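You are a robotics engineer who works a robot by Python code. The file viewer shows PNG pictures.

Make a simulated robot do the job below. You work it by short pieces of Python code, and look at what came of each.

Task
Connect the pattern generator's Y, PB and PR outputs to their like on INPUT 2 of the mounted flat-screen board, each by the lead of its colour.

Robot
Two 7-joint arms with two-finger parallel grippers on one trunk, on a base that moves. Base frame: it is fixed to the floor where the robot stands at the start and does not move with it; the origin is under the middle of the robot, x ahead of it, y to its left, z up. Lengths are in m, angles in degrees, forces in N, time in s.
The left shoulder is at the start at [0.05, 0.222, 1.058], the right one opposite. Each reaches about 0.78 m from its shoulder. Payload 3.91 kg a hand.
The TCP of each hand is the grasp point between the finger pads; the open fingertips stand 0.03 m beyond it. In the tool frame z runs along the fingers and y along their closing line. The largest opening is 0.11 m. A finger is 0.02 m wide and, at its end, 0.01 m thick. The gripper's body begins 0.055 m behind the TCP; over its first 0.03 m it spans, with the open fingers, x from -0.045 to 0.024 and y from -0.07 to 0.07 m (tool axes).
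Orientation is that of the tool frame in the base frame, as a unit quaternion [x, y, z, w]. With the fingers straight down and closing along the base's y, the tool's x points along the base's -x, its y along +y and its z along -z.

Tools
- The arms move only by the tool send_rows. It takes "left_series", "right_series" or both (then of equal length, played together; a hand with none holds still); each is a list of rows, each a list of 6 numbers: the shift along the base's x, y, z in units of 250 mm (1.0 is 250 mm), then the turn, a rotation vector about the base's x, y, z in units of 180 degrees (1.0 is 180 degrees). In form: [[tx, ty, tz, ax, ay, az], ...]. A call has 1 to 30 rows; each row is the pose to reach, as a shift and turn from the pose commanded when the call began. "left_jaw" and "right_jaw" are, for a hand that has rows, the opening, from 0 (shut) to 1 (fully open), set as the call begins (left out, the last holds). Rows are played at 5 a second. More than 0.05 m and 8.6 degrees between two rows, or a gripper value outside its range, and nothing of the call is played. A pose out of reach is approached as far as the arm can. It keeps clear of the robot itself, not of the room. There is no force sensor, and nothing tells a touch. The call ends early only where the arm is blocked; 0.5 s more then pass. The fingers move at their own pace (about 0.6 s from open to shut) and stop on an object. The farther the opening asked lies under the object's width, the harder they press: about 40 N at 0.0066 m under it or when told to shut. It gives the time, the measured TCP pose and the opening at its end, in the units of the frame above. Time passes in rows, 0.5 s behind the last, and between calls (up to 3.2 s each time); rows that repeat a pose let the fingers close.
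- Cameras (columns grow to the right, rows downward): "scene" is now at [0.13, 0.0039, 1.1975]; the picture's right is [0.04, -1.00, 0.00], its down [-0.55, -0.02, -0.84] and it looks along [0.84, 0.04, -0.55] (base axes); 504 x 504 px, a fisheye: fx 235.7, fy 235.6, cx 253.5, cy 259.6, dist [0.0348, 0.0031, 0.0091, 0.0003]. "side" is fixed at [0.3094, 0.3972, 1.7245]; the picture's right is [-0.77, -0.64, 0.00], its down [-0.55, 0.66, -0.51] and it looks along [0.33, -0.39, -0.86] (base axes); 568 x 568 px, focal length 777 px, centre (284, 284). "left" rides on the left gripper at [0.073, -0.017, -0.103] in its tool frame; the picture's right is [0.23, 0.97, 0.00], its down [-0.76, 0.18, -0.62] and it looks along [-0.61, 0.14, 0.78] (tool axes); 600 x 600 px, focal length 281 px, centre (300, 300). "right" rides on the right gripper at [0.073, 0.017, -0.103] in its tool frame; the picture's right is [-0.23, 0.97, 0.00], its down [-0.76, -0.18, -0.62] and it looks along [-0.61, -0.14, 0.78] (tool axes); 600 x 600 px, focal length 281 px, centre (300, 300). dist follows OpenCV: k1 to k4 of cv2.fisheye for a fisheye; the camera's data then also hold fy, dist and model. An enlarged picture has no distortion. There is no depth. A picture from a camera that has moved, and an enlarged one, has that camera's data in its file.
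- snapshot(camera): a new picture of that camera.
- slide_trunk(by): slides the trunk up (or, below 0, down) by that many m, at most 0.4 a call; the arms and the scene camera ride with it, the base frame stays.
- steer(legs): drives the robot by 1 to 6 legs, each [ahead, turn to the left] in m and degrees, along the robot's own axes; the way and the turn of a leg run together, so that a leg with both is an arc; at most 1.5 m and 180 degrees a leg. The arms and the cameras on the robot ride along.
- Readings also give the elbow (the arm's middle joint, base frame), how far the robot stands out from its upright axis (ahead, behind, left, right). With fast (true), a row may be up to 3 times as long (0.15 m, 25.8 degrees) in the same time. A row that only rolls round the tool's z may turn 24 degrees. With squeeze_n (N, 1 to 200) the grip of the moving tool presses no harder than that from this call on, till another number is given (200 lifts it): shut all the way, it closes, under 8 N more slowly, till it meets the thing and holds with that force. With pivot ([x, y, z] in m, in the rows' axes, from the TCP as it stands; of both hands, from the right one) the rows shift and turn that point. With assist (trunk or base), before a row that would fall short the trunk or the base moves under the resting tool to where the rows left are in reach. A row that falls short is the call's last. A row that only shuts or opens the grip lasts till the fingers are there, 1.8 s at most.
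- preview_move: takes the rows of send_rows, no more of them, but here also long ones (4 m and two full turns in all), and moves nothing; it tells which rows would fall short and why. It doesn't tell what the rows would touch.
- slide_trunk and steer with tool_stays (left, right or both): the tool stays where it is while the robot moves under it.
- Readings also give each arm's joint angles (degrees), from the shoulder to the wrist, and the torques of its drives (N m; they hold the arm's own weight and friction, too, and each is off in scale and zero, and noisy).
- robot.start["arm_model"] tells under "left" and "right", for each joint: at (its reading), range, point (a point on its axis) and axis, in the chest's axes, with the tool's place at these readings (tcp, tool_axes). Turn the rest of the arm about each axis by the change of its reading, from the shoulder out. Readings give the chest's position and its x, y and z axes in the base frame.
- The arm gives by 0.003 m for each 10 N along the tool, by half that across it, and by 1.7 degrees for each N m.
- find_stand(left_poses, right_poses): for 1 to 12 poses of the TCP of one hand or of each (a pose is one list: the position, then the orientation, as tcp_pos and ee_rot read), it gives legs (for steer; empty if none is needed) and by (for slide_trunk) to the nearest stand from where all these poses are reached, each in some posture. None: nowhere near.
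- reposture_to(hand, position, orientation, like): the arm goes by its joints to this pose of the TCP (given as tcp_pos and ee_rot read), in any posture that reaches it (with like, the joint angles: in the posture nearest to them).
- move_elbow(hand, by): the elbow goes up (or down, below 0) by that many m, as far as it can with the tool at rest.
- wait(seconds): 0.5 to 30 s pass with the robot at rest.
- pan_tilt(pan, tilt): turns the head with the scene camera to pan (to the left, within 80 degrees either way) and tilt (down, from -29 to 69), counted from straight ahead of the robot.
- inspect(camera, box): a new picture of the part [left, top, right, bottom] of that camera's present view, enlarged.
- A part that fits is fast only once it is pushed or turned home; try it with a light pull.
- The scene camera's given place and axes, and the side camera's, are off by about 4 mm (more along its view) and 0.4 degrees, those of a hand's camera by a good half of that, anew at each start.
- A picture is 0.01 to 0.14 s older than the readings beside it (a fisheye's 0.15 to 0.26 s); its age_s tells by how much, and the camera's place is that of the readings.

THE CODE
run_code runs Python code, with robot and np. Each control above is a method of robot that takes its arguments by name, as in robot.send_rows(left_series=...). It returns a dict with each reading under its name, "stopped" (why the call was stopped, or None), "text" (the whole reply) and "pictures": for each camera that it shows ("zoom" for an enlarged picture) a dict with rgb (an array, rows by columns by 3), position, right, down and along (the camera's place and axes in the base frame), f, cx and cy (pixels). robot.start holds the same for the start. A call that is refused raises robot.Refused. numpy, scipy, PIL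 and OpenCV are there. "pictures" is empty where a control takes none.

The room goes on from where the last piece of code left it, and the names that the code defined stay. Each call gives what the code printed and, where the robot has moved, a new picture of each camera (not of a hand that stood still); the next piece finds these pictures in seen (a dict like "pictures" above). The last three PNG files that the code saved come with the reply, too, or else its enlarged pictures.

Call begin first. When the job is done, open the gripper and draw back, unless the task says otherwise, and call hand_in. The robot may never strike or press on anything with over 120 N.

Request:
begin()

```text
The code runs in /workdir/runs/start0.
time: 0.0
left_tcp_pos: [0.3601, 0.1813, 1.0987]
left_ee_rot: [0.0, 1.0, 0.0, 0.0]
left_grip_width: 0.1101
left_joint angles: [115.9, 44.4, -76.4, 104.9, 118.3, -114.3, 69.1]
left_joint torques: [9.27, -1.7, 4.9, -1.99, 0.02, -0.06, 0.07]
left_elbow: [0.25, 0.4153, 1.1609]
right_tcp_pos: [0.3157, -0.1286, 1.1531]
right_ee_rot: [-0.001, 1.0, 0.0, -0.001]
right_grip_width: 0.1099
right_joint angles: [125.2, 35.0, -75.0, 101.6, -51.0, 115.2, -100.3]
right_joint torques: [6.51, -1.41, 2.88, -3.92, 0.23, -0.01, -0.05]
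right_elbow: [0.2521, -0.3766, 1.211]
trunk travel left (down, up): [-0.3, 0.182]
robot x, y, heading: [-0.0016, -0.0023, -0.1]
stands out: [0.405, 0.293, 0.483, 0.443]
chest position: [0.0, -0.0006, 1.0567]
chest axes: [[1.0, 0.0, 0.0], [0.0, 1.0, 0.0], [0.0, 0.0, 1.0]]
head pan, tilt: [2.5, 33.2]
at 0 s; pictures: scene, right, left, side
```

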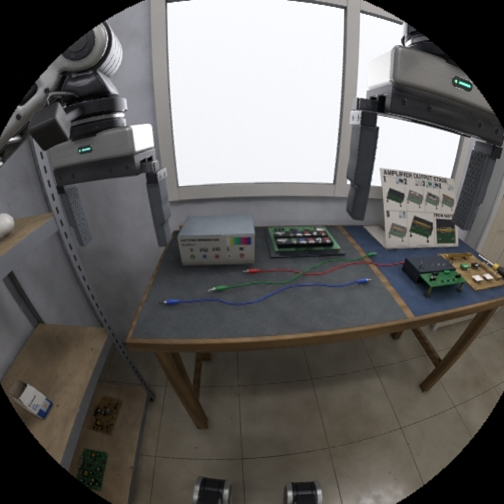

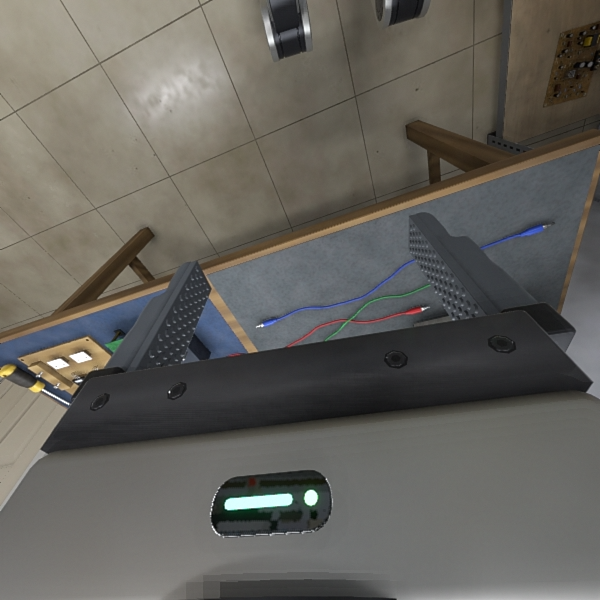

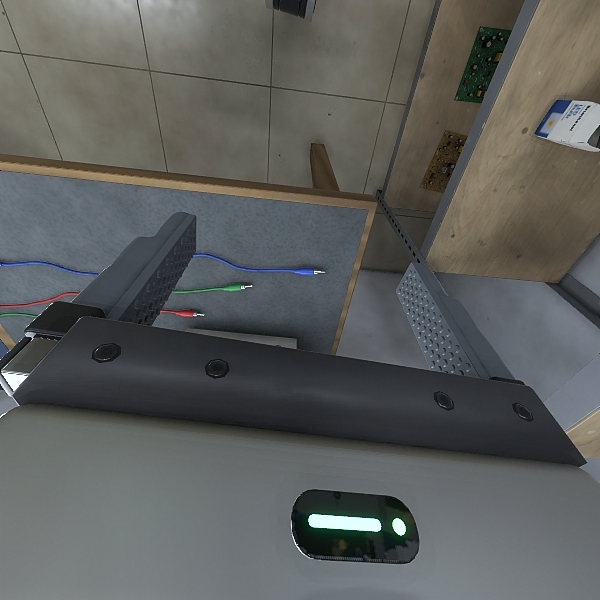

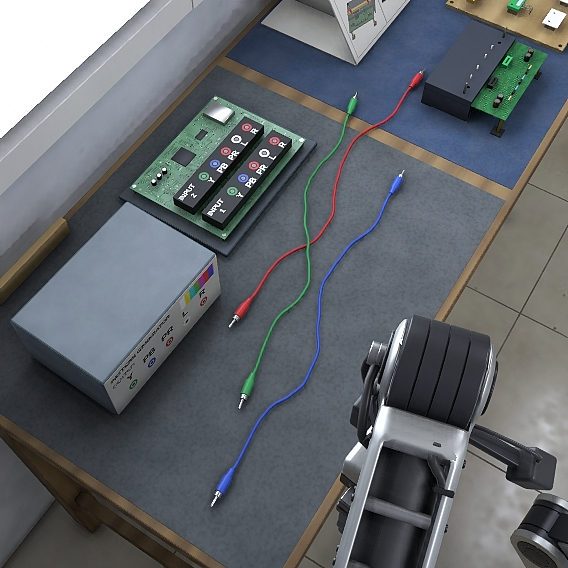

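```python
import numpy as np, json
from PIL import Image
print(robot.start.keys())
print(json.dumps(robot.start['arm_model'],default=lambda o:o.tolist())[:4000])
for k,v in robot.start['pictures'].items():
    print(k,{a:(b if a!='rgb' else b.shape) for a,b in v.items()})
z1=robot.inspect(camera='side',box=[130,80,320,270])
z2=robot.inspect(camera='side',box=[80,240,270,430])
z3=robot.inspect(camera='scene',box=[170,200,270,300])
print(z1['text'])
```

```text
dict_keys(['stopped', 'text', 'time', 'left_tcp_pos', 'left_ee_rot', 'left_grip_width', 'left_joint angles', 'left_joint torques', 'left_elbow', 'right_tcp_pos', 'right_ee_rot', 'right_grip_width', 'right_joint angles', 'right_joint torques', 'right_elbow', 'trunk travel left (down, up)', 'robot x, y, heading', 'stands out', 'chest position', 'chest axes', 'head pan, tilt', 'pictures', 'arm_model'])
{"left": {"at": [115.87, 44.41, -76.35, 104.91, 118.34, -114.33, 69.07], "range": [[-66.0, 170.0], [-23.0, 147.0], [-147.0, 147.0], [2.0, 144.0], [-164.0, 164.0], [-115.0, 115.0], [-172.0, 172.0]], "point": [[0.05, 0.1578, 0.0], [0.05, 0.2222, 0.0], [0.1074, 0.2847, 0.0278], [0.2515, 0.4166, 0.1029], [0.2966, 0.3481, 0.1495], [0.3605, 0.1815, 0.2302], [0.3605, 0.1815, 0.1752]], "axis": [[0.0, -1.0, 0.0], [-0.4364, 0.0, 0.8998], [-0.6427, -0.6998, -0.3117], [0.5726, -0.1685, -0.8023], [-0.3264, 0.8509, -0.4117], [-0.9337, -0.3579, 0.0004], [0.0005, -0.0002, 1.0]], "slides": [false, false, false, false, false, false, false], "tcp": [0.3604, 0.1815, 0.0402], "tool_axes": [[-1.0, -0.0007, 0.0005], [-0.0007, 1.0, 0.0002], [-0.0005, 0.0002, -1.0]]}, "right": {"at": [125.23, 34.99, -74.97, 101.61, -50.97, 115.16, -100.3], "range": [[-66.0, 170.0], [-23.0, 147.0], [-147.0, 147.0], [2.0, 144.0], [-164.0, 164.0], [-115.0, 115.0],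 [-172.0, 172.0]], "point": [[0.05, -0.1578, 0.0], [0.05, -0.2222, 0.0], [0.1097, -0.2734, 0.0422], [0.2552, -0.3771, 0.1513], [0.2845, -0.303, 0.2019], [0.3162, -0.1287, 0.2852], [0.3162, -0.1286, 0.2302]], "axis": [[0.0, -1.0, 0.0], [0.5769, 0.0, -0.8168], [0.6692, -0.5734, 0.4726], [-0.6786, -0.2124, 0.7031], [0.1619, 0.8904, 0.4253], [-0.9839, 0.1789, 0.0001], [-0.0001, 0.0001, -1.0]], "slides": [false, false, false, false, false, false, false], "tcp": [0.3162, -0.1286, 0.0952], "tool_axes": [[-1.0, 0.0, 0.0001], [0.0, 1.0, 0.0001], [-0.0001, 0.0001, -1.0]]}}
scene {'position': array([0.13  , 0.0039, 1.1975]), 'right': array([ 0.043 , -0.9991,  0.    ]), 'down': array([-0.5467, -0.0235, -0.837 ]), 'along': array([ 0.8362,  0.036 , -0.5472]), 'f': 235.7, 'cx': 253.5, 'cy': 259.6, 'fy': 235.6, 'dist': array([0.0348, 0.0031, 0.0091, 0.0003]), 'model': 'fisheye', 'age_s': 0.217, 'rgb': (504, 504, 3)}
right {'position': array([ 0.2439, -0.1117,  1.2553]), 'right': array([ 0.2274,  0.9738, -0.0018]), 'down': array([ 0.7615, -0.1767,  0.6236]), 'along': array([ 0.6069, -0.1431, -0.7817]), 'f': 281.3, 'cx': 300.0, 'cy': 300.0, 'age_s': 0.044, 'rgb': (600, 600, 3)}
left {'position': array([0.2878, 0.1637, 1.2015]), 'right': array([-0.228 ,  0.9737,  0.0016]), 'down': array([0.7616, 0.1773, 0.6233]), 'along': array([ 0.6066,  0.1434, -0.782 ]), 'f': 281.3, 'cx': 300.0, 'cy': 300.0, 'age_s': 0.05, 'rgb': (600, 600, 3)}
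side {'position': array([0.3094, 0.3972, 1.7245]), 'right': array([-0.7715, -0.6362,  0.    ]), 'down': array([-0.5466,  0.6629, -0.5115]), 'along': array([ 0.3254, -0.3947, -0.8593]), 'f': 776.8, 'cx': 284.0, 'cy': 284.0, 'age_s': 0.045, 'rgb': (568, 568, 3)}
2.99 times; it has an f, cx and cy of its own
at 0 s; pictures: 002_zoom.png, 003_zoom.png, 004_zoom.png
```

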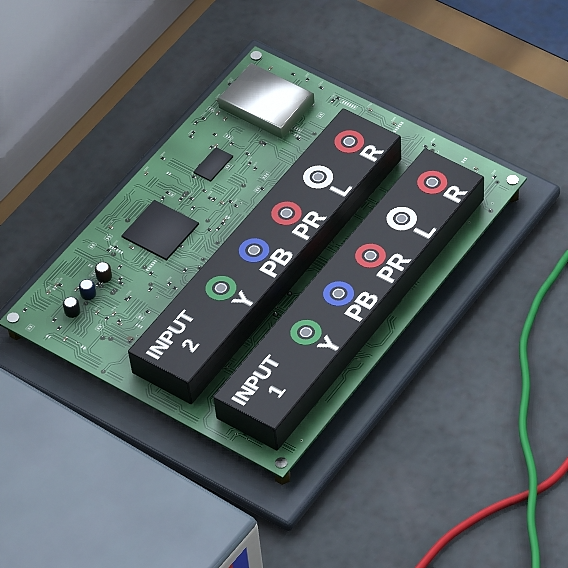

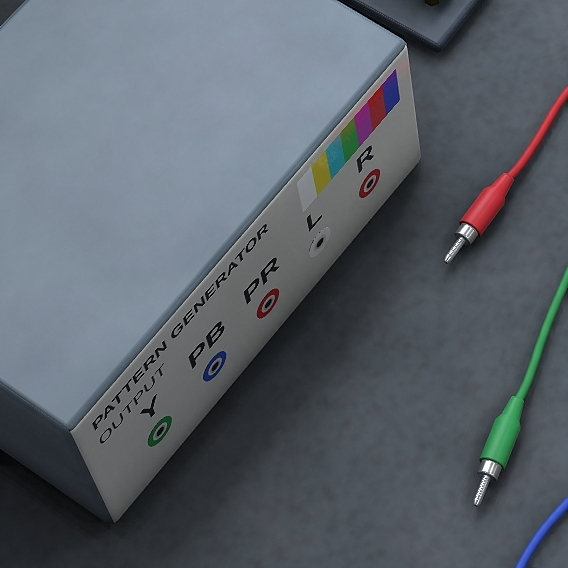

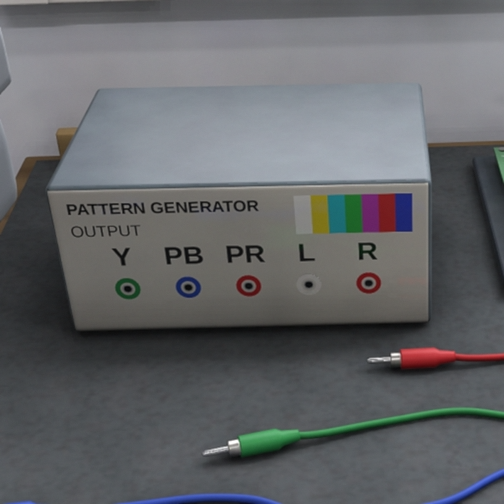

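```python
import cv2
from scipy.spatial.transform import Rotation as Rot
np.set_printoptions(precision=4,suppress=True,linewidth=160)
def ray(p,u,v):
    if p.get('model')=='fisheye':
        K=np.array([[p['f'],0,p['cx']],[0,p['fy'],p['cy']],[0,0,1.]])
        xy=cv2.fisheye.undistortPoints(np.array([[[u,v]]],float),K,np.array(p['dist']))[0,0]
    else:
        xy=[(u-p['cx'])/p['f'],(v-p['cy'])/p['f']]
    d=np.array(p['right'])*xy[0]+np.array(p['down'])*xy[1]+np.array(p['along'])
    return np.array(p['position']),d/np.linalg.norm(d)
def proj(p,X):
    X=np.atleast_2d(X)-p['position']
    c=np.stack([X@p['right'],X@p['down'],X@p['along']],1)
    if p.get('model')=='fisheye':
        K=np.array([[p['f'],0,p['cx']],[0,p['fy'],p['cy']],[0,0,1.]])
        r=cv2.fisheye.projectPoints(c[:,None,:],np.zeros(3),np.zeros(3),K,np.array(p['dist']))[0][:,0]
    else:
        r=np.stack([p['cx']+p['f']*c[:,0]/c[:,2],p['cy']+p['f']*c[:,1]/c[:,2]],1)
    return r if len(r)>1 else r[0]
def tri(*rays):
    A=np.zeros((3,3));b=np.zeros(3)
    for o,d in rays:
        M=np.eye(3)-np.outer(d,d);A+=M;b+=M@o
    X=np.linalg.solve(A,b)
    return X,np.array([np.linalg.norm(np.cross(X-o,d)) for o,d in rays])
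def onz(r,z):
    o,d=r;return o+d*(z-o[2])/d[2]
def onplane(r,p0,n):
    o,d=r;return o+d*((np.array(p0)-o)@n)/(d@n)
def zoom(cam,box):
    return robot.inspect(camera=cam,box=[int(b) for b in box])['pictures']['zoom']
Z1,Z2,Z3=[z['pictures']['zoom'] for z in (z1,z2,z3)]
print({a:b for a,b in Z1.items() if a!='rgb'})
for n,a,b in [('Y',(160,431),(127,288)),('PB',(214,366),(188,287)),('PR',(268,303),(248,286)),('L',(320,243),(308,284)),('R',(370,183),(368,283)),('TL',(72,430),(48,191)),('TR',(406,43),(429,183)),('BL',(115,522),(76,331)),('BR',(421,160),(429,321)),('redtip',(447,261),(368,360)),('greentip',(477,504),(204,453))]:
    print(n,*tri(ray(Z2,*a),ray(Z3,*b)))
Z4=zoom('scene',[262,200,352,290])
Z5=zoom('scene',[330,225,420,315])
Z6=zoom('side',[320,50,450,210])
```

```text
{'position': array([0.3094, 0.3972, 1.7245]), 'right': array([-0.7715, -0.6362,  0.    ]), 'down': array([-0.5466,  0.6629, -0.5115]), 'along': array([ 0.3254, -0.3947, -0.8593]), 'f': 2322.2, 'cx': 460.4, 'cy': 609.9, 'age_s': 0.045}
Y [0.7051 0.2137 0.8238] [0.003 0.003]
PB [0.7094 0.1771 0.8226] [0.0034 0.0034]
PR [0.7126 0.1405 0.8222] [0.0035 0.0035]
L [0.7156 0.104  0.8224] [0.0041 0.0041]
R [0.7194 0.0671 0.8216] [0.0043 0.0043]
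TL [0.7017 0.249  0.8921] [0.0027 0.0027]
TR [0.7236 0.0301 0.8895] [0.0049 0.0049]
BL [0.7035 0.2498 0.7922] [0.0023 0.0023]
BR [0.7243 0.0303 0.79  ] [0.0055 0.0055]
redtip [0.6783 0.0644 0.7923] [0.0042 0.0042]
greentip [0.5904 0.1453 0.7923] [0.0028 0.0028]
at 0 s; pictures: 005_zoom.png, 006_zoom.png, 007_zoom.png
```

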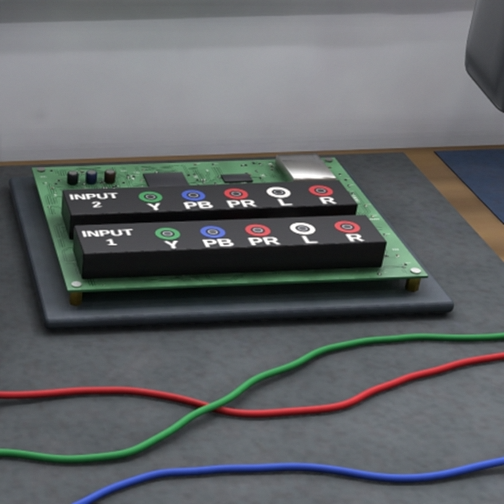

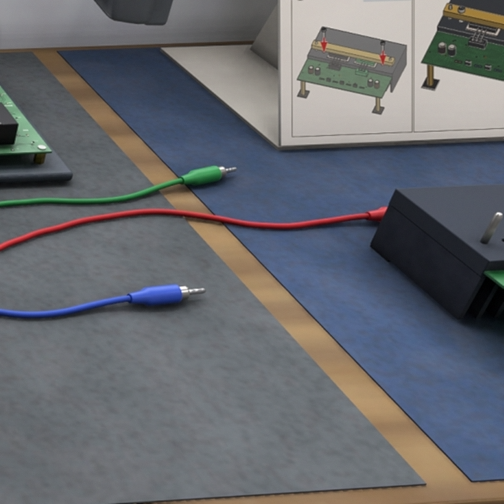

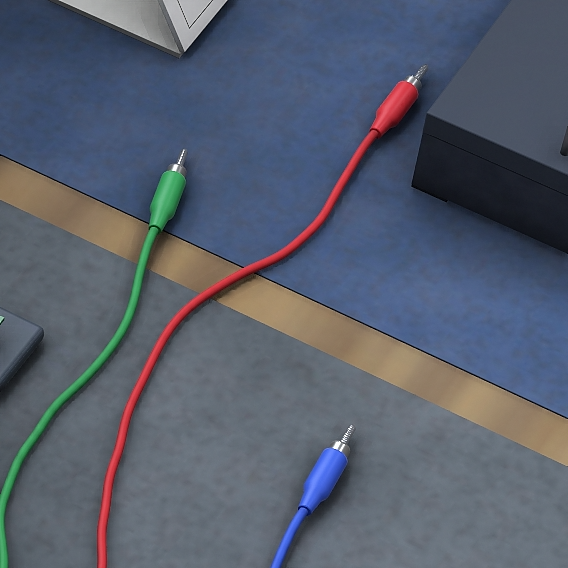

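```python
for n,a,b in [('Y2',(221,288),(150,197)),('PB2',(254,250),(193,195)),('PR2',(286,213),(235,194)),('R2',(349,141),(321,190)),('Y1',(306,332),(167,233)),('R1',(432,182),(347,227)),('scr',(281,462),(76,284)),('scr',(512,180),(414,269))]:
    print(n,*tri(ray(Z1,*a),ray(Z4,*b)))
for n,a,b in [('gtip',(184,150),(235,169)),('gtail',(155,228),(184,180)),('btip',(352,425),(205,290)),('btail',(303,510),(131,298)),('rtail',(376,131),(370,216))]:
    print(n,*tri(ray(Z6,*a),ray(Z5,*b)))
S=robot.start['pictures']['side']
for n,a in [('rtip',(229,327)),('rtail',(251,298)),('gtip',(240,409)),('gtail',(254,372)),('btip',(212,506)),('btail',(234,468)),('gtip2',(356,92)),('gtail2',(351,114)),('rtip2',(424,70)),('rtail2',(411,87)),('btip2',(403,170)),('btail2',(391,193)),('edge',(297,565)),('edge',(505,205)),('edgeL',(0,425)),('edgeL',(190,565))]:
    print(n,onz(ray(S,*a),0.795))
print('amp',onz(ray(Z6,413,186),0.79),onz(ray(Z6,428,113),0.84),tri(ray(Z6,428,113),ray(Z5,397,188)),tri(ray(Z6,413,186),ray(Z5,372,244)))
print('card',tri(ray(Z6,183,54),ray(Z5,281,150)))
```

```text
Y2 [ 0.8587 -0.0883  0.8289] [0.0065 0.0065]
PB2 [ 0.8621 -0.1167  0.8291] [0.0068 0.0068]
PR2 [ 0.8659 -0.1449  0.8285] [0.0069 0.0069]
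R2 [ 0.8725 -0.202   0.829 ] [0.0078 0.0078]
Y1 [ 0.8084 -0.0944  0.8292] [0.0065 0.0065]
R1 [ 0.8225 -0.2084  0.828 ] [0.0076 0.0076]
scr [ 0.7768 -0.0379  0.8096] [0.0056 0.0056]
scr [ 0.8014 -0.2479  0.8104] [0.0079 0.0079]
gtip [ 0.8053 -0.4018  0.7909] [0.0092 0.0092]
gtail [ 0.787  -0.3553  0.7906] [0.0096 0.0096]
btip [ 0.6527 -0.3184  0.7888] [0.0086 0.0086]
btail [ 0.643  -0.2677  0.7878] [0.0085 0.0085]
rtail [ 0.7428 -0.4697  0.7909] [0.0103 0.0103]
rtip [0.6757 0.0695 0.795 ]
rtail [0.6822 0.0165 0.795 ]
gtip [0.5869 0.1484 0.795 ]
gtail [0.6066 0.0982 0.795 ]
btip [0.5319 0.262  0.795 ]
btail [0.5422 0.2107 0.795 ]
gtip2 [ 0.8028 -0.386   0.795 ]
gtail2 [ 0.7801 -0.3424  0.795 ]
rtip2 [ 0.7454 -0.4981  0.795 ]
rtail2 [ 0.7399 -0.4524  0.795 ]
btip2 [ 0.6501 -0.3014  0.795 ]
btail2 [ 0.6387 -0.2539  0.795 ]
edge [0.4115 0.2499 0.795 ]
edge [ 0.4953 -0.3433  0.795 ]
edgeL [0.8056 0.3564 0.795 ]
edgeL [0.5061 0.3279 0.795 ]
amp [ 0.7096 -0.4393  0.79  ] [ 0.7078 -0.4349  0.84  ] (array([ 0.7102, -0.4529,  0.8354]), array([0.0103, 0.0103])) (array([ 0.711 , -0.4547,  0.7882]), array([0.0105, 0.0105]))
card (array([ 0.8457, -0.4568,  0.7858]), array([0.0098, 0.0098]))
at 0 s; pictures: none, as the robot has not moved
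```

```python
P0=robot.start['pictures']
sc=P0['scene']
for n,a in [('legL foot',(203,428)),('legR foot',(424,390)),('shelfpost foot',(153,400)),('wheelL',(212,480)),('wheelR',(304,484))]:
    print(n,onz(ray(sc,*a),0.0 if 'foot' in n else 0.1))
print('table corner',tri(ray(sc,128,342),ray(P0['left'],377,201)))
print('post foot',tri(ray(sc,153,400),ray(P0['left'],380,192)))
print('leg',tri(ray(sc,203,428),ray(P0['left'],317,145)))
ims=[]
for pan,tilt in [(60,25),(0,69),(-50,30)]:
    r=robot.pan_tilt(pan=pan,tilt=tilt)
    p=robot.snapshot(camera='scene')['pictures']['scene']
    ims.append(p)
Image.fromarray(np.hstack([p['rgb'] for p in ims])).save('look.png')
LOOK=ims
r=robot.pan_tilt(pan=0,tilt=35)
print(r['text'])
```

```text
legL foot [0.4664 0.2621 0.    ]
legR foot [ 0.6181 -0.9671  0.    ]
shelfpost foot [0.5763 0.5569 0.    ]
wheelL [0.2134 0.1712 0.1   ]
wheelR [ 0.2093 -0.1908  0.1   ]
table corner (array([0.4066, 0.306 , 0.7819]), array([0.0046, 0.0046]))
post foot (array([ 0.6099,  0.6084, -0.101 ]), array([0.0062, 0.0062]))
leg (array([ 0.4865,  0.2808, -0.0779]), array([0.0025, 0.0025]))
time: 7.0
left_tcp_pos: [0.3601, 0.1813, 1.0987]
left_ee_rot: [0.0, 1.0, 0.0, 0.0]
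left_grip_width: 0.1101
left_joint angles: [115.9, 44.4, -76.4, 104.9, 118.3, -114.3, 69.1]
left_joint torques: [9.28, -1.78, 5.37, -2.21, 0.0, -0.05, 0.08]
left_elbow: [0.25, 0.4153, 1.1609]
right_tcp_pos: [0.3157, -0.1286, 1.1531]
right_ee_rot: [-0.001, 1.0, 0.0, -0.001]
right_grip_width: 0.1099
right_joint angles: [125.2, 35.0, -75.0, 101.6, -51.0, 115.2, -100.3]
right_joint torques: [6.34, -1.3, 2.69, -3.94, 0.19, -0.04, -0.04]
right_elbow: [0.2521, -0.3766, 1.211]
trunk travel left (down, up): [-0.3, 0.182]
robot x, y, heading: [-0.0016, -0.0023, -0.1]
stands out: [0.405, 0.293, 0.483, 0.443]
chest position: [0.0, -0.0006, 1.0567]
chest axes: [[1.0, 0.0, 0.0], [0.0, 1.0, 0.0], [0.0, 0.0, 1.0]]
head pan, tilt: [-0.1, 35.0]
at 7 s; pictures: scene, side, look.png
```

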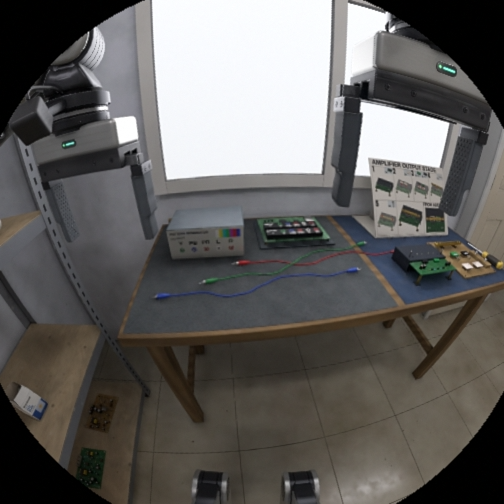

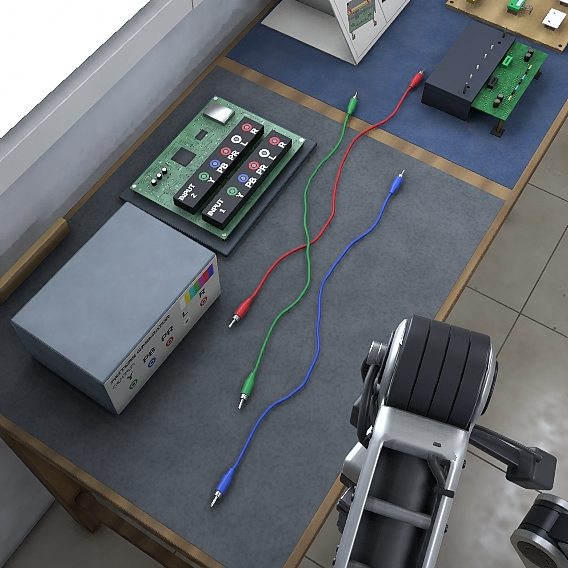

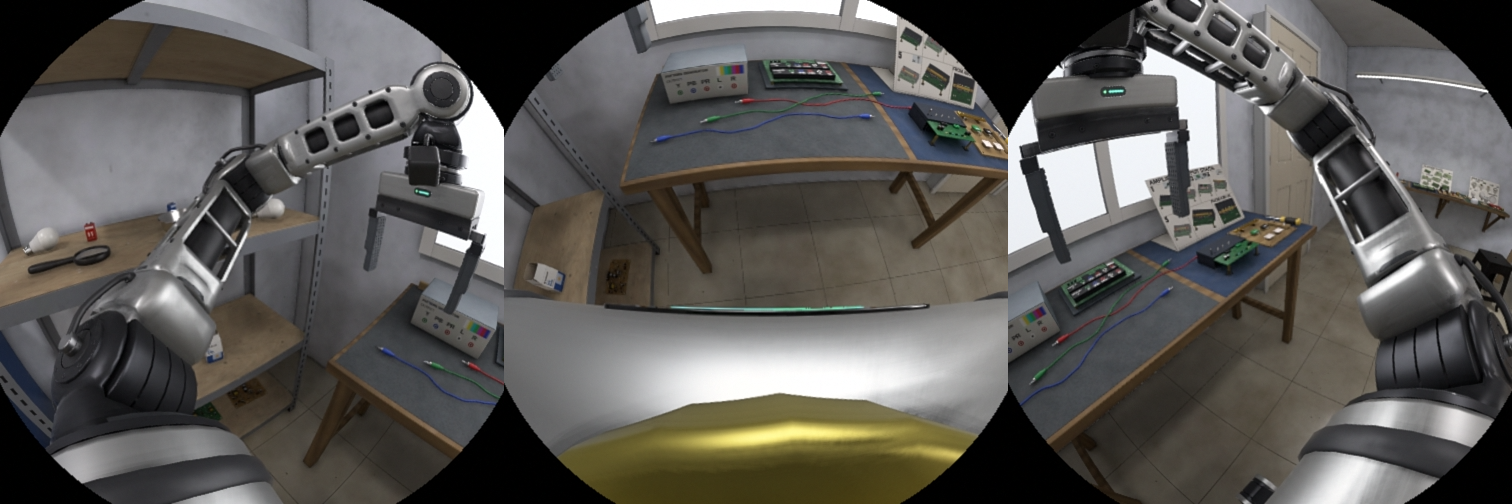

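```python
Lc=P0['left']
print('post foot',onz(ray(Lc,380,192),0))
# shelf edge: middle shelf corner at post
print('shelf corner',tri(ray(Lc,424,256),ray(sc,106,330)))
for a in [(424,256),(530,0)]: print(onz(ray(Lc,*a),0.5))
AM=robot.start['arm_model']
def fk(h,q,full=False):
    m=AM[h];R=np.eye(3);t=np.zeros(3);pts=[]
    for i in range(7):
        p=np.array(m['point'][i]);a=np.array(m['axis'][i]);a=a/np.linalg.norm(a)
        pts.append(R@p+t)
        Ri=Rot.from_rotvec(a*np.radians(q[i]-m['at'][i])).as_matrix()
        t=R@(p-Ri@p)+t;R=R@Ri
    T=np.array(m['tool_axes']).T
    pos=R@np.array(m['tcp'])+t
    return (pos,R@T,np.array(pts)) if full else (pos,R@T)
from scipy.optimize import least_squares
def ik(h,pos,R,chest,q0,w=1e-5):
    cp,cR=chest
    pl=cR.T@(np.array(pos)-cp);Rl=cR.T@R
    rg=np.array(AM[h]['range']);q0=np.clip(q0,rg[:,0]+3.1,rg[:,1]-3.1)
    def f(q):
        p,Rq=fk(h,q)
        return np.r_[p-pl,0.2*Rot.from_matrix(Rq@Rl.T).as_rotvec(),w*(q-q0)]
    s=least_squares(f,q0,bounds=(rg[:,0]+3,rg[:,1]-3))
    pts=fk(h,s.x,True)[2]@cR.T+cp
    return s.x,np.linalg.norm(s.fun[:6]),pts
def unit(v): v=np.array(v,float);return v/np.linalg.norm(v)
def az(a): return np.array([np.cos(np.radians(a)),np.sin(np.radians(a)),0])
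def toolR(a,tilt):
    # tool leans 'tilt' degrees from straight down, pointing to azimuth a; camera behind
    p=az(a);t=np.radians(tilt)
    z=p*np.sin(t)+np.array([0,0,-1])*np.cos(t)
    x=-p*np.cos(t)+np.array([0,0,-1])*np.sin(t)
    return np.stack([x,np.cross(z,x),z],1)
def toolR_ins(a,tilt):
    # same grip, plug pointing down; tool points to azimuth a, 'tilt' below horizontal; camera on top
    p=az(a);t=np.radians(tilt)
    z=p*np.cos(t)+np.array([0,0,-1])*np.sin(t)
    x=p*np.sin(t)+np.array([0,0,1])*np.cos(t)
    return np.stack([x,np.cross(z,x),z],1)
for bx,by,cz in [(0.2,-0.1,1.057),(0.2,-0.1,1.15),(0.24,-0.1,1.1)]:
    ch=(np.array([bx,by,cz]),np.eye(3));print('---',bx,by,cz)
    for h,n,pos,R in [('left','pb',(0.54,0.22,0.815),toolR(100,20)),('left','pg',(0.6,0.11,0.815),toolR(111,20)),('left','pr',(0.68,0.03,0.815),toolR(97,20)),('left','ins',(0.68,0.2,0.845),toolR(6,20)),
      ('right','pb',(0.645,-0.28,0.815),toolR(-78,25)),('right','pg',(0.79,-0.36,0.815),toolR(-65,25)),('right','ins',(0.85,-0.11,0.86),toolR_ins(70,25))]:
        q,e,pts=ik(h,pos,R,ch,np.array(AM[h]['at']))
        print(h,n,q.round(0),round(e,4),'elbow',pts[3].round(2),'wrist',pts[5].round(2))
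```

```text
post foot [0.5813 0.5783 0.    ]
shelf corner (array([0.5371, 0.5109, 0.6387]), array([0.0023, 0.0023]))
[0.5967 0.5987 0.5   ]
[0.0975 0.5279 0.5   ]
--- 0.2 -0.1 1.057
left pb [ 86.  67. -99. 124.  74. -99. 158.] 0.0 elbow [0.39 0.39 1.04] wrist [0.55 0.16 0.99]
left pg [  70.   41.  -77.  104.   74. -112.  169.] 0.0145 elbow [0.48 0.3  0.98] wrist [0.63 0.06 0.99]
left pr [  89.   20. -101.   82.   84.  -97.  159.] 0.0 elbow [0.54 0.2  1.05] wrist [ 0.69 -0.03  0.99]
left ins [ 90.  64. -96. 109.  72. -72.  54.] 0.0 elbow [0.4  0.38 1.05] wrist [0.62 0.19 1.02]
right pb [  93.   30. -107.  101. -103.   96.  -30.] 0.0 elbow [ 0.52 -0.46  1.07] wrist [ 0.63 -0.2   0.99]
right pg [  93.   27. -110.   66. -104.   80.  -72.] 0.0 elbow [ 0.52 -0.44  1.06] wrist [ 0.76 -0.29  0.99]
right ins [ 74.  17. -80.  45. -44.  44. -73.] 0.0 elbow [ 0.53 -0.39  0.98] wrist [ 0.79 -0.27  0.94]
--- 0.2 -0.1 1.15
left pb [  72.   62. -102.  117.   62.  -89.  160.] 0.0 elbow [0.4  0.38 1.1 ] wrist [0.55 0.16 0.99]
left pg [  55.   37.  -74.   99.   58. -108.  169.] 0.0 elbow [0.46 0.29 1.01] wrist [0.62 0.05 0.99]
left pr [  78.   17. -103.   74.   76.  -90.  158.] 0.0 elbow [0.53 0.19 1.09] wrist [ 0.69 -0.03  0.99]
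left ins [  80.   61. -101.  104.   62.  -60.   58.] 0.0 elbow [0.41 0.37 1.12] wrist [0.62 0.19 1.02]
right pb [  81.   27. -110.   94. -113.   89.  -29.] 0.0 elbow [ 0.52 -0.44  1.1 ] wrist [ 0.63 -0.2   0.99]
right pg [  83.   22. -113.   57. -107.   71.  -71.] 0.0 elbow [ 0.53 -0.42  1.11] wrist [ 0.76 -0.29  0.99]
right ins [ 65.   5. -72.  22. -43.  50. -92.] 0.0 elbow [ 0.52 -0.33  1.03] wrist [ 0.79 -0.27  0.94]
--- 0.24 -0.1 1.1
left pb [  78.   70. -102.  130.   66.  -95.  163.] 0.0 elbow [0.41 0.39 1.07] wrist [0.55 0.16 0.99]
left pg [  55.   44.  -69.  112.   64. -112.  169.] 0.0223 elbow [0.48 0.31 0.97] wrist [0.63 0.07 0.99]
left pr [  83.   23. -101.   91.   79.  -96.  166.] 0.0 elbow [0.57 0.22 1.06] wrist [ 0.69 -0.03  0.99]
left ins [ 85.  69. -99. 117.  64. -67.  60.] 0.0 elbow [0.42 0.39 1.09] wrist [0.62 0.19 1.02]
right pb [  86.   32. -108.  108. -109.   95.  -23.] 0.0 elbow [ 0.55 -0.46  1.08] wrist [ 0.63 -0.2   0.99]
right pg [  89.   32. -110.   78. -110.   80.  -63.] 0.0 elbow [ 0.55 -0.47  1.09] wrist [ 0.76 -0.29  0.99]
right ins [ 69.  24. -84.  60. -43.  34. -73.] 0.0 elbow [ 0.55 -0.42  1.  ] wrist [ 0.79 -0.27  0.94]
at 7 s; pictures: none, as the robot has not moved
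```

```python
r=robot.slide_trunk(by=0.08)
r=robot.steer(legs=[[0.113,-55],[0.113,55]])
print(r['text'])
r=robot.pan_tilt(pan=0,tilt=45)
```

```text
time: 13.8
left_tcp_pos: [0.5545, 0.0774, 1.179]
left_ee_rot: [0.006, 1.0, 0.0, 0.001]
left_grip_width: 0.1101
left_joint angles: [115.6, 44.5, -76.1, 105.0, 118.3, -114.5, 69.1]
left_joint torques: [9.92, -2.13, 4.97, -2.16, -0.07, -0.1, 0.04]
left_elbow: [0.4501, 0.312, 1.2409]
right_tcp_pos: [0.5069, -0.2323, 1.2338]
right_ee_rot: [0.005, 1.0, 0.0, 0.0]
right_grip_width: 0.1099
right_joint angles: [125.0, 34.9, -74.8, 101.7, -51.1, 115.2, -100.2]
right_joint torques: [6.5, -0.89, 2.89, -3.58, 0.2, -0.05, -0.04]
right_elbow: [0.4417, -0.4826, 1.2893]
trunk travel left (down, up): [-0.381, 0.102]
robot x, y, heading: [0.1926, -0.1041, -0.4]
stands out: [0.405, 0.293, 0.483, 0.443]
chest position: [0.1926, -0.101, 1.1386]
chest axes: [[0.9999, -0.0122, 0.0001], [0.0122, 0.9999, 0.0001], [-0.0001, -0.0001, 1.0]]
head pan, tilt: [-0.1, 35.0]
at 15 s; pictures: scene, right, left, side
```

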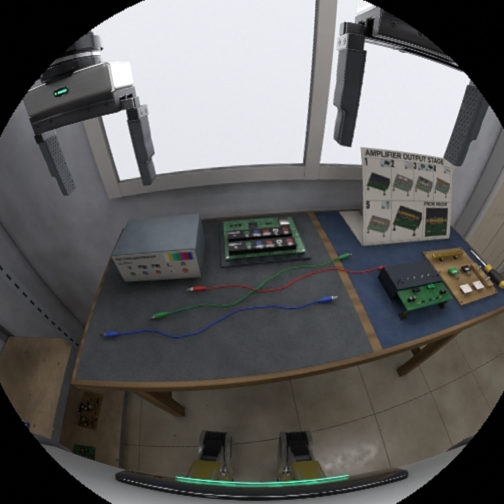

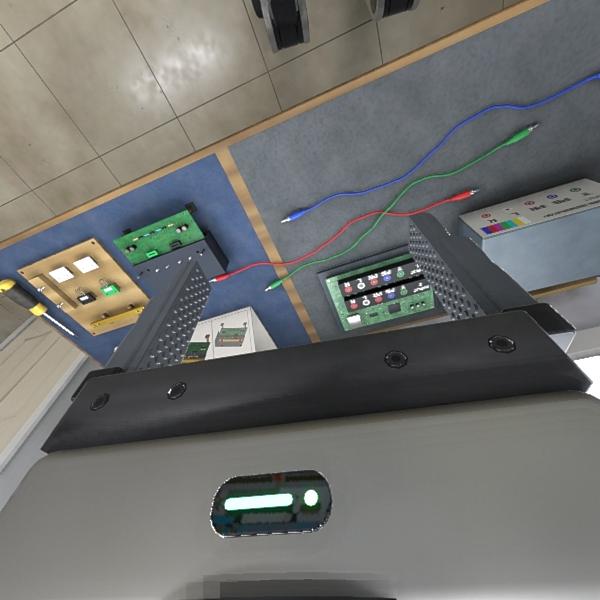

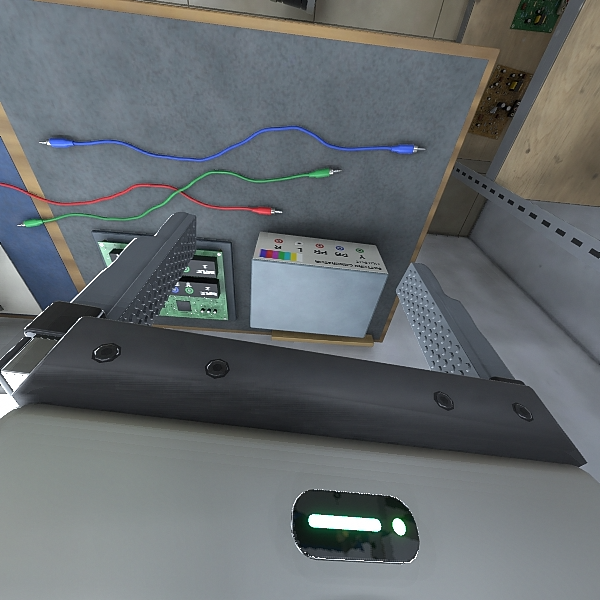

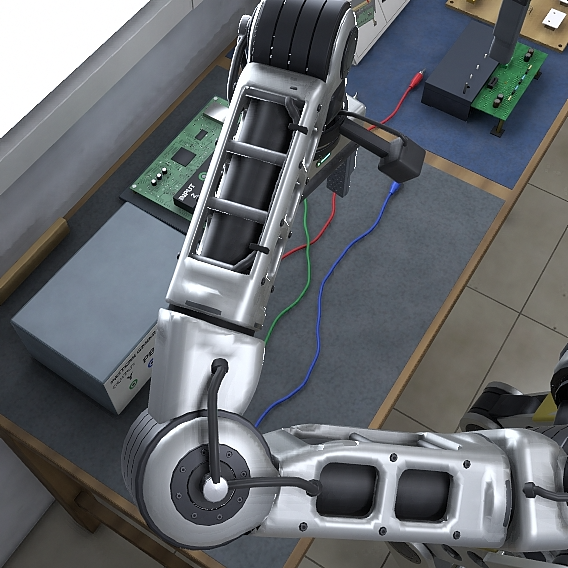

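```python
ST=r
def upd(r):
    global ST
    if 'left_tcp_pos' in r: ST=r
    return r
def pose(h): return np.array(ST[h+'_tcp_pos']),Rot.from_quat(ST[h+'_ee_rot']).as_matrix()
def chest(): return np.array(ST['chest position']),np.array(ST['chest axes']).T
def mkrows(h,wps,step=0.03,astep=6.5):
    p0,R0=pose(h);rows=[];pp=np.zeros(3);Rp=Rot.identity()
    for p,R in wps:
        dp=(np.array(p)-p0) if p is not None else pp
        dR=Rot.from_matrix(R@R0.T) if R is not None else Rp
        rv=(dR*Rp.inv()).as_rotvec()
        n=max(1,int(np.ceil(max(np.linalg.norm(dp-pp)/step,np.degrees(np.linalg.norm(rv))/astep))))
        for i in range(1,n+1):
            s=i/n
            rows.append(list((pp+(dp-pp)*s)/0.25)+list((Rot.from_rotvec(rv*s)*Rp).as_rotvec()/np.pi))
        pp=dp;Rp=dR
    return [[float(x) for x in r] for r in rows]
def status(h):
    p,R=pose(h)
    print(h,'t',ST['time'],'pos',p,'z',R[:,2].round(3),'y',R[:,1].round(3),'grip',ST[h+'_grip_width'],'\n   q',ST[h+'_joint angles'],'elbow',ST[h+'_elbow'],'tq',ST[h+'_joint torques'],'stopped',ST['stopped'])
def send(h,rows,jaw=None,quiet=False,**kw):
    a={h+'_series':rows}
    if jaw is not None:a[h+'_jaw']=float(jaw)
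    r=upd(robot.send_rows(**a,**kw))
    if not quiet: status(h)
    if r['stopped']: print(r['text'])
    return r
def move(h,*wps,jaw=None,step=0.03,astep=6.5,hold=1,**kw):
    rows=mkrows(h,wps,step,astep)
    rows+= [rows[-1]]*hold
    assert len(rows)<=30,len(rows)
    return send(h,rows,jaw,**kw)
def preview(h,*wps):
    rows=mkrows(h,wps,0.045,8)
    print(robot.preview_move(**{h+'_series':rows})['text'])
def rel(h,d=(0,0,0),rv=(0,0,0),jaw=None,step=0.01,hold=1,**kw):
    d=np.array(d,float);rv=np.array(rv,float)
    n=max(1,int(np.ceil(max(np.linalg.norm(d)/step,np.linalg.norm(rv)/5))))
    rows=[[float(x) for x in list(d*i/n/0.25)+list(rv*i/n/180)] for i in range(1,n+1)]
    return send(h,rows+[rows[-1]]*hold,jaw,**kw)
def snap(c):
    return robot.snapshot(camera=c)['pictures'][c]
preview('left',((0.62,0.16,0.92),toolR(6,20)))
preview('right',((0.78,-0.17,0.96),toolR(7,15)))
```

```text
every row is in reach
every row is in reach
at 15 s; pictures: scene, side
```

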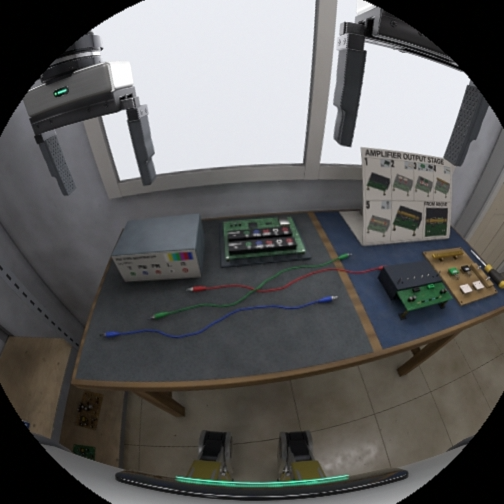

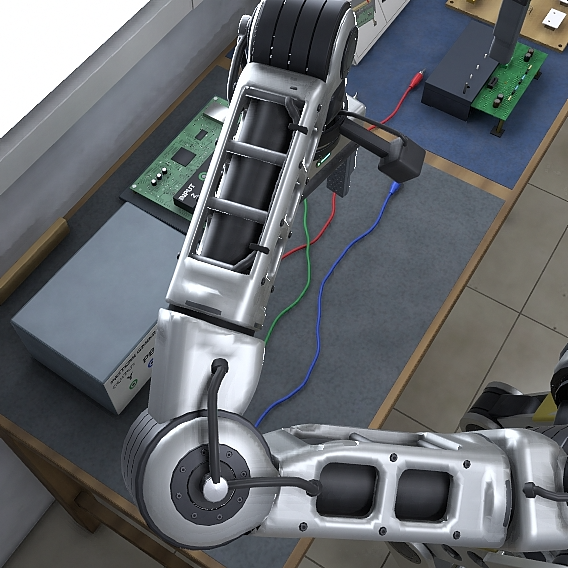

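```python
r=move('left',((0.62,0.16,0.92),toolR(6,20)))
r=move('right',((0.78,-0.17,0.96),toolR(7,15)))
print(r['pictures'].keys())
```

```text
left t 17.5 pos [0.6193 0.1597 0.9194] z [ 0.336  0.034 -0.941] y [-0.1    0.995  0.001] grip 0.1101 
   q [91.4, 66.2, -100.3, 123.0, 67.1, -73.8, 67.4] elbow [0.3859, 0.3856, 1.1372] tq [9.23, 0.08, 6.27, 0.4, -0.17, -0.03, 0.1] stopped None
right t 20.8 pos [ 0.7789 -0.169   0.9592] z [ 0.256  0.029 -0.966] y [-0.121  0.993 -0.002] grip 0.1099 
   q [97.3, 14.2, -102.1, 65.9, -89.9, 72.9, -135.1] elbow [0.5283, -0.3827, 1.1709] tq [10.88, 0.47, 3.84, -1.16, -0.02, -0.25, 0.03] stopped None
dict_keys([])
at 21 s; pictures: scene, right, left, side
```

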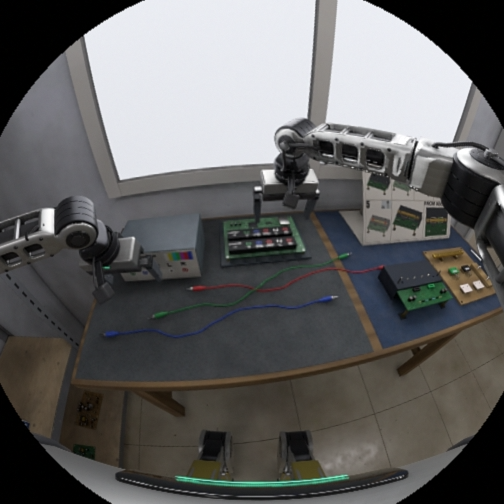

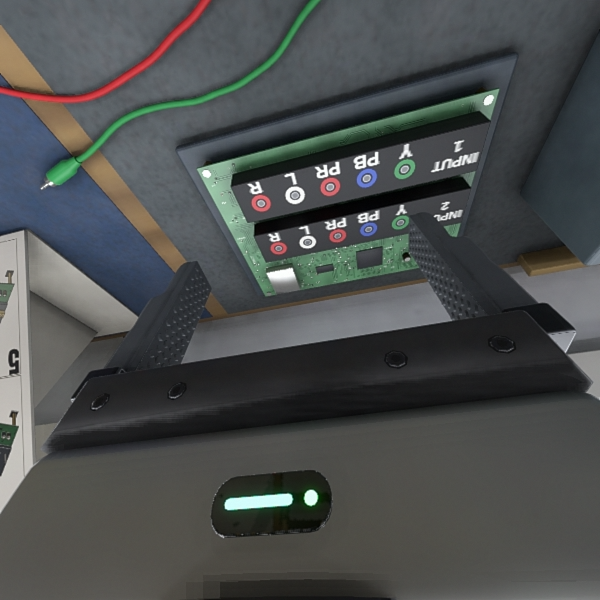

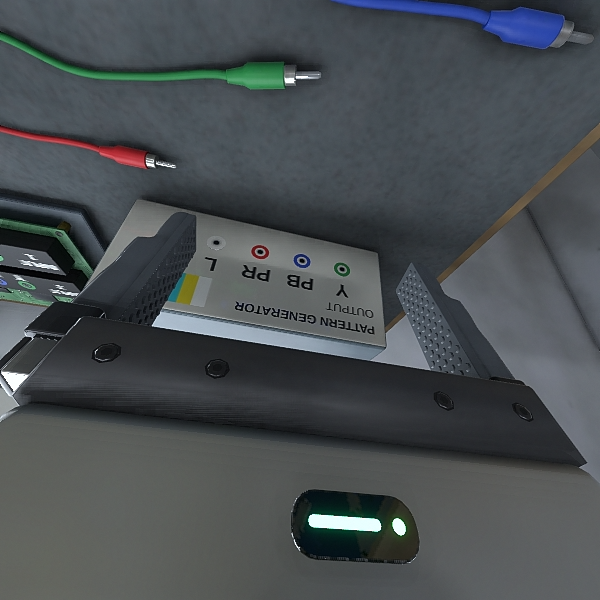

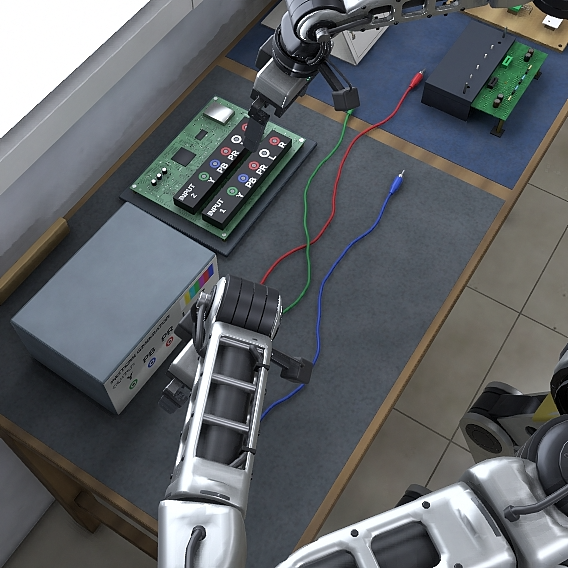

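```python
A1=zoom('left',[230,190,370,330])
A2=zoom('right',[310,145,430,265])
A3=zoom('left',[220,20,330,130])
VIEWS=[('left',A1,pose('left')),('right',A2,pose('right')),('left',A3,pose('left'))]
print({a:b for a,b in A1.items() if a!='rgb'})
```

```text
{'position': array([0.5178, 0.1322, 0.9928]), 'right': array([-0.3109,  0.9471, -0.0797]), 'down': array([0.4831, 0.2297, 0.8449]), 'along': array([ 0.8186,  0.2241, -0.5289]), 'f': 1205.4, 'cx': 300.0, 'cy': 471.4, 'age_s': 0.049}
at 21 s; pictures: 026_zoom.png, 027_zoom.png, 028_zoom.png
```

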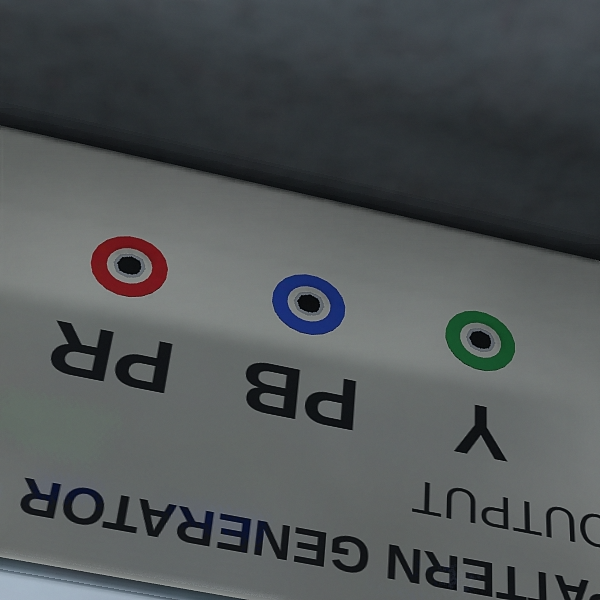

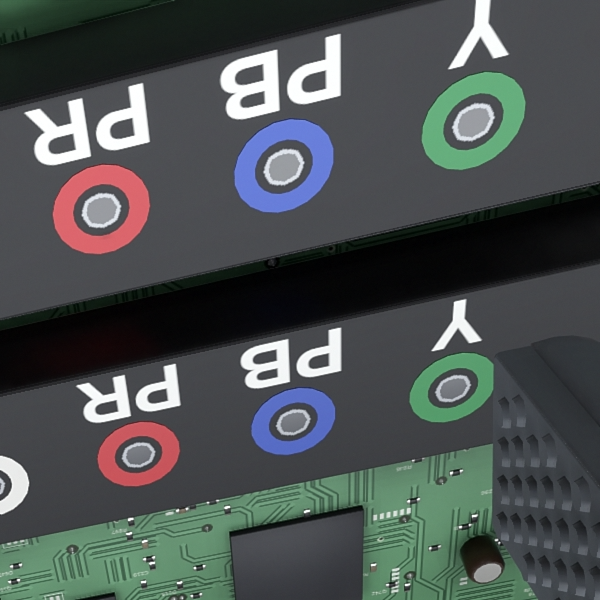

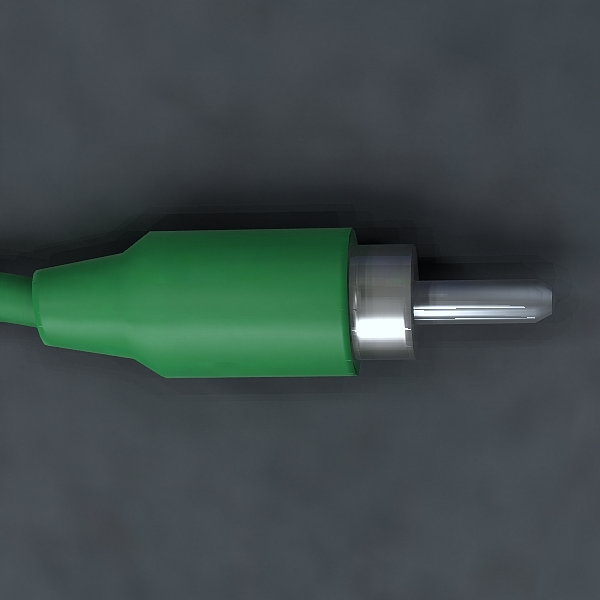

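```python
PTS={'gY':[0.7051,0.2137,0.8238],'gB':[0.7094,0.1771,0.8226],'gR':[0.7126,0.1405,0.8222],
     'bY':[0.8587,-0.0883,0.8289],'bB':[0.8621,-0.1167,0.8291],'bR':[0.8659,-0.1449,0.8285],
     'aY':[0.8084,-0.0944,0.8292],'aB':[0.812,-0.1229,0.829],'aR':[0.8155,-0.1514,0.829]}
PTS={k:np.array(v) for k,v in PTS.items()}
def cmask(rgb,c):
    a=cv2.GaussianBlur(rgb,(3,3),0).astype(float)+1
    R,G,B=a[...,0],a[...,1],a[...,2]
    if c=='R': s=(R-np.maximum(G,B))/R
    if c=='B': s=(B-np.maximum(R,G))/B
    if c=='Y': s=(G-np.maximum(R,B))/G
    return (s>{'R':0.27,'B':0.24,'Y':0.15}[c])&(a.max(2)>35)
def rings(p,c):
    m=cmask(p['rgb'],c).astype(np.uint8)
    cs,hi=cv2.findContours(m,cv2.RETR_CCOMP,cv2.CHAIN_APPROX_NONE);out=[]
    if hi is None: return out
    for i,cn in enumerate(cs):
        if hi[0][i][3]!=-1 or hi[0][i][2]==-1 or len(cn)<40: continue
        e=cv2.fitEllipse(cn);A=cv2.contourArea(cn)
        (x,y),(a,b),t=e;t=np.radians(t)
        q=cn[:,0]-[x,y];u=q@[np.cos(t),np.sin(t)];v=q@[-np.sin(t),np.cos(t)]
        rr=np.hypot(u/(a/2),v/(b/2))
        if rr.std()<0.035: out.append((np.array([x+.5,y+.5]),max(a,b)))
    return out
OBS=[]
def addobs(h,p,ps,tol=0.012):
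    o={}
    for c in 'YBR':
        for uv,d in rings(p,c):
            oo,dd=ray(p,*uv)
            best=min([k for k in PTS if k[1]==c],key=lambda k:np.linalg.norm(np.cross(PTS[k]-oo,dd)))
            if np.linalg.norm(np.cross(PTS[best]-oo,dd))<tol: o[best]=uv
    OBS.append((h,p,ps,o));print(h,{k:v.round(1).tolist() for k,v in o.items()})
def zoomat(cam,X,half=None,marg=22,base=None):
    b=base or snap(cam);uv=np.atleast_2d(proj(b,np.array(X)))
    c=(uv.min(0)+uv.max(0))/2;W=b['rgb'].shape[0]
    hf=half or max(50,(uv.max(0)-uv.min(0)).max()/2+marg)
    hf=int(hf);c=np.clip(c,hf,W-hf).astype(int)
    return zoom(cam,[c[0]-hf,c[1]-hf,c[0]+hf,c[1]+hf])
addobs('left',A1,pose('left'));addobs('right',A2,pose('right'))
G3=lambda:[PTS[k] for k in('gY','gB','gR')]
B6=lambda:[PTS[k] for k in('bY','bB','bR','aY','aB','aR')]
for pos,R in [((0.655,0.175,0.86),toolR(6,20)),((0.64,0.13,0.88),toolR(40,20)),((0.64,0.205,0.88),toolR(-25,25)),((0.60,0.175,0.87),toolR(6,40)),((0.65,0.175,0.92),toolR(6,5))]:
    move('left',(pos,R),hold=2)
    addobs('left',zoomat('left',G3()),pose('left'))
```

```text
left {'gY': [480.3, 340.9], 'gB': [308.7, 304.6], 'gR': [129.3, 266.6]}
right {'bY': [452.6, 387.6], 'aY': [473.5, 120.7], 'bB': [293.3, 421.3], 'aB': [283.9, 165.8], 'bR': [138.6, 454.0], 'aR': [101.3, 209.2]}
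left t 21.9 pos [0.6548 0.1751 0.8596] z [ 0.343  0.036 -0.939] y [-0.107  0.994 -0.001] grip 0.1101 
   q [86.1, 61.9, -104.8, 111.4, 62.5, -63.9, 64.8] elbow [0.402, 0.3704, 1.1241] tq [9.91, 0.19, 6.53, 0.48, -0.33, 0.0, 0.15] stopped None
left {'gY': [548.6, 397.3], 'gB': [329.2, 353.7], 'gR': [95.3, 307.3]}
left t 23.7 pos [0.6406 0.1278 0.8801] z [ 0.261  0.22  -0.94 ] y [-0.646  0.763 -0.001] grip 0.1101 
   q [85.0, 50.1, -99.4, 113.0, 62.4, -84.7, 107.5] elbow [0.452, 0.3332, 1.1194] tq [10.86, 0.58, 6.19, 0.8, -0.33, -0.07, -0.02] stopped None
left {'gY': [536.6, 478.4], 'gB': [370.2, 372.8], 'gR': [166.5, 243.4]}
left t 26.4 pos [0.6407 0.2066 0.8814] z [ 0.386 -0.18  -0.905] y [0.424 0.906 0.001] grip 0.1101 
   q [87.9, 75.6, -104.2, 113.6, 74.7, -51.2, 18.4] elbow [0.3385, 0.4021, 1.1256] tq [7.54, -0.45, 6.35, 0.7, -0.18, 0.27, 0.06] stopped None
left {'gY': [513.1, 319.9], 'gB': [289.2, 341.1], 'gR': [89.4, 360.0]}
left t 28.1 pos [0.5988 0.1752 0.8687] z [ 0.637  0.061 -0.768] y [-0.102  0.995 -0.005] grip 0.1101 
   q [75.7, 74.0, -105.2, 133.5, 24.1, -63.8, 86.9] elbow [0.3463, 0.3985, 1.1097] tq [7.04, 0.81, 5.45, 1.61, -0.46, -0.02, 0.01] stopped None
left {'gY': [517.8, 394.1], 'gB': [318.2, 353.6], 'gR': [108.8, 310.7]}
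left t 30.0 pos [0.6512 0.1757 0.9205] z [ 0.087  0.011 -0.996] y [-0.104  0.995  0.001] grip 0.1101 
   q [89.5, 58.9, -95.8, 103.6, 84.2, -81.1, 52.0] elbow [0.4156, 0.3635, 1.1418] tq [10.75, -0.45, 6.47, 0.01, -0.22, 0.11, 0.07] stopped None
left {'gY': [546.1, 353.5], 'gB': [341.7, 310.4], 'gR': [126.8, 264.9]}
at 30 s; pictures: scene, left, side, 037_zoom.png, 040_zoom.png, 043_zoom.png
```

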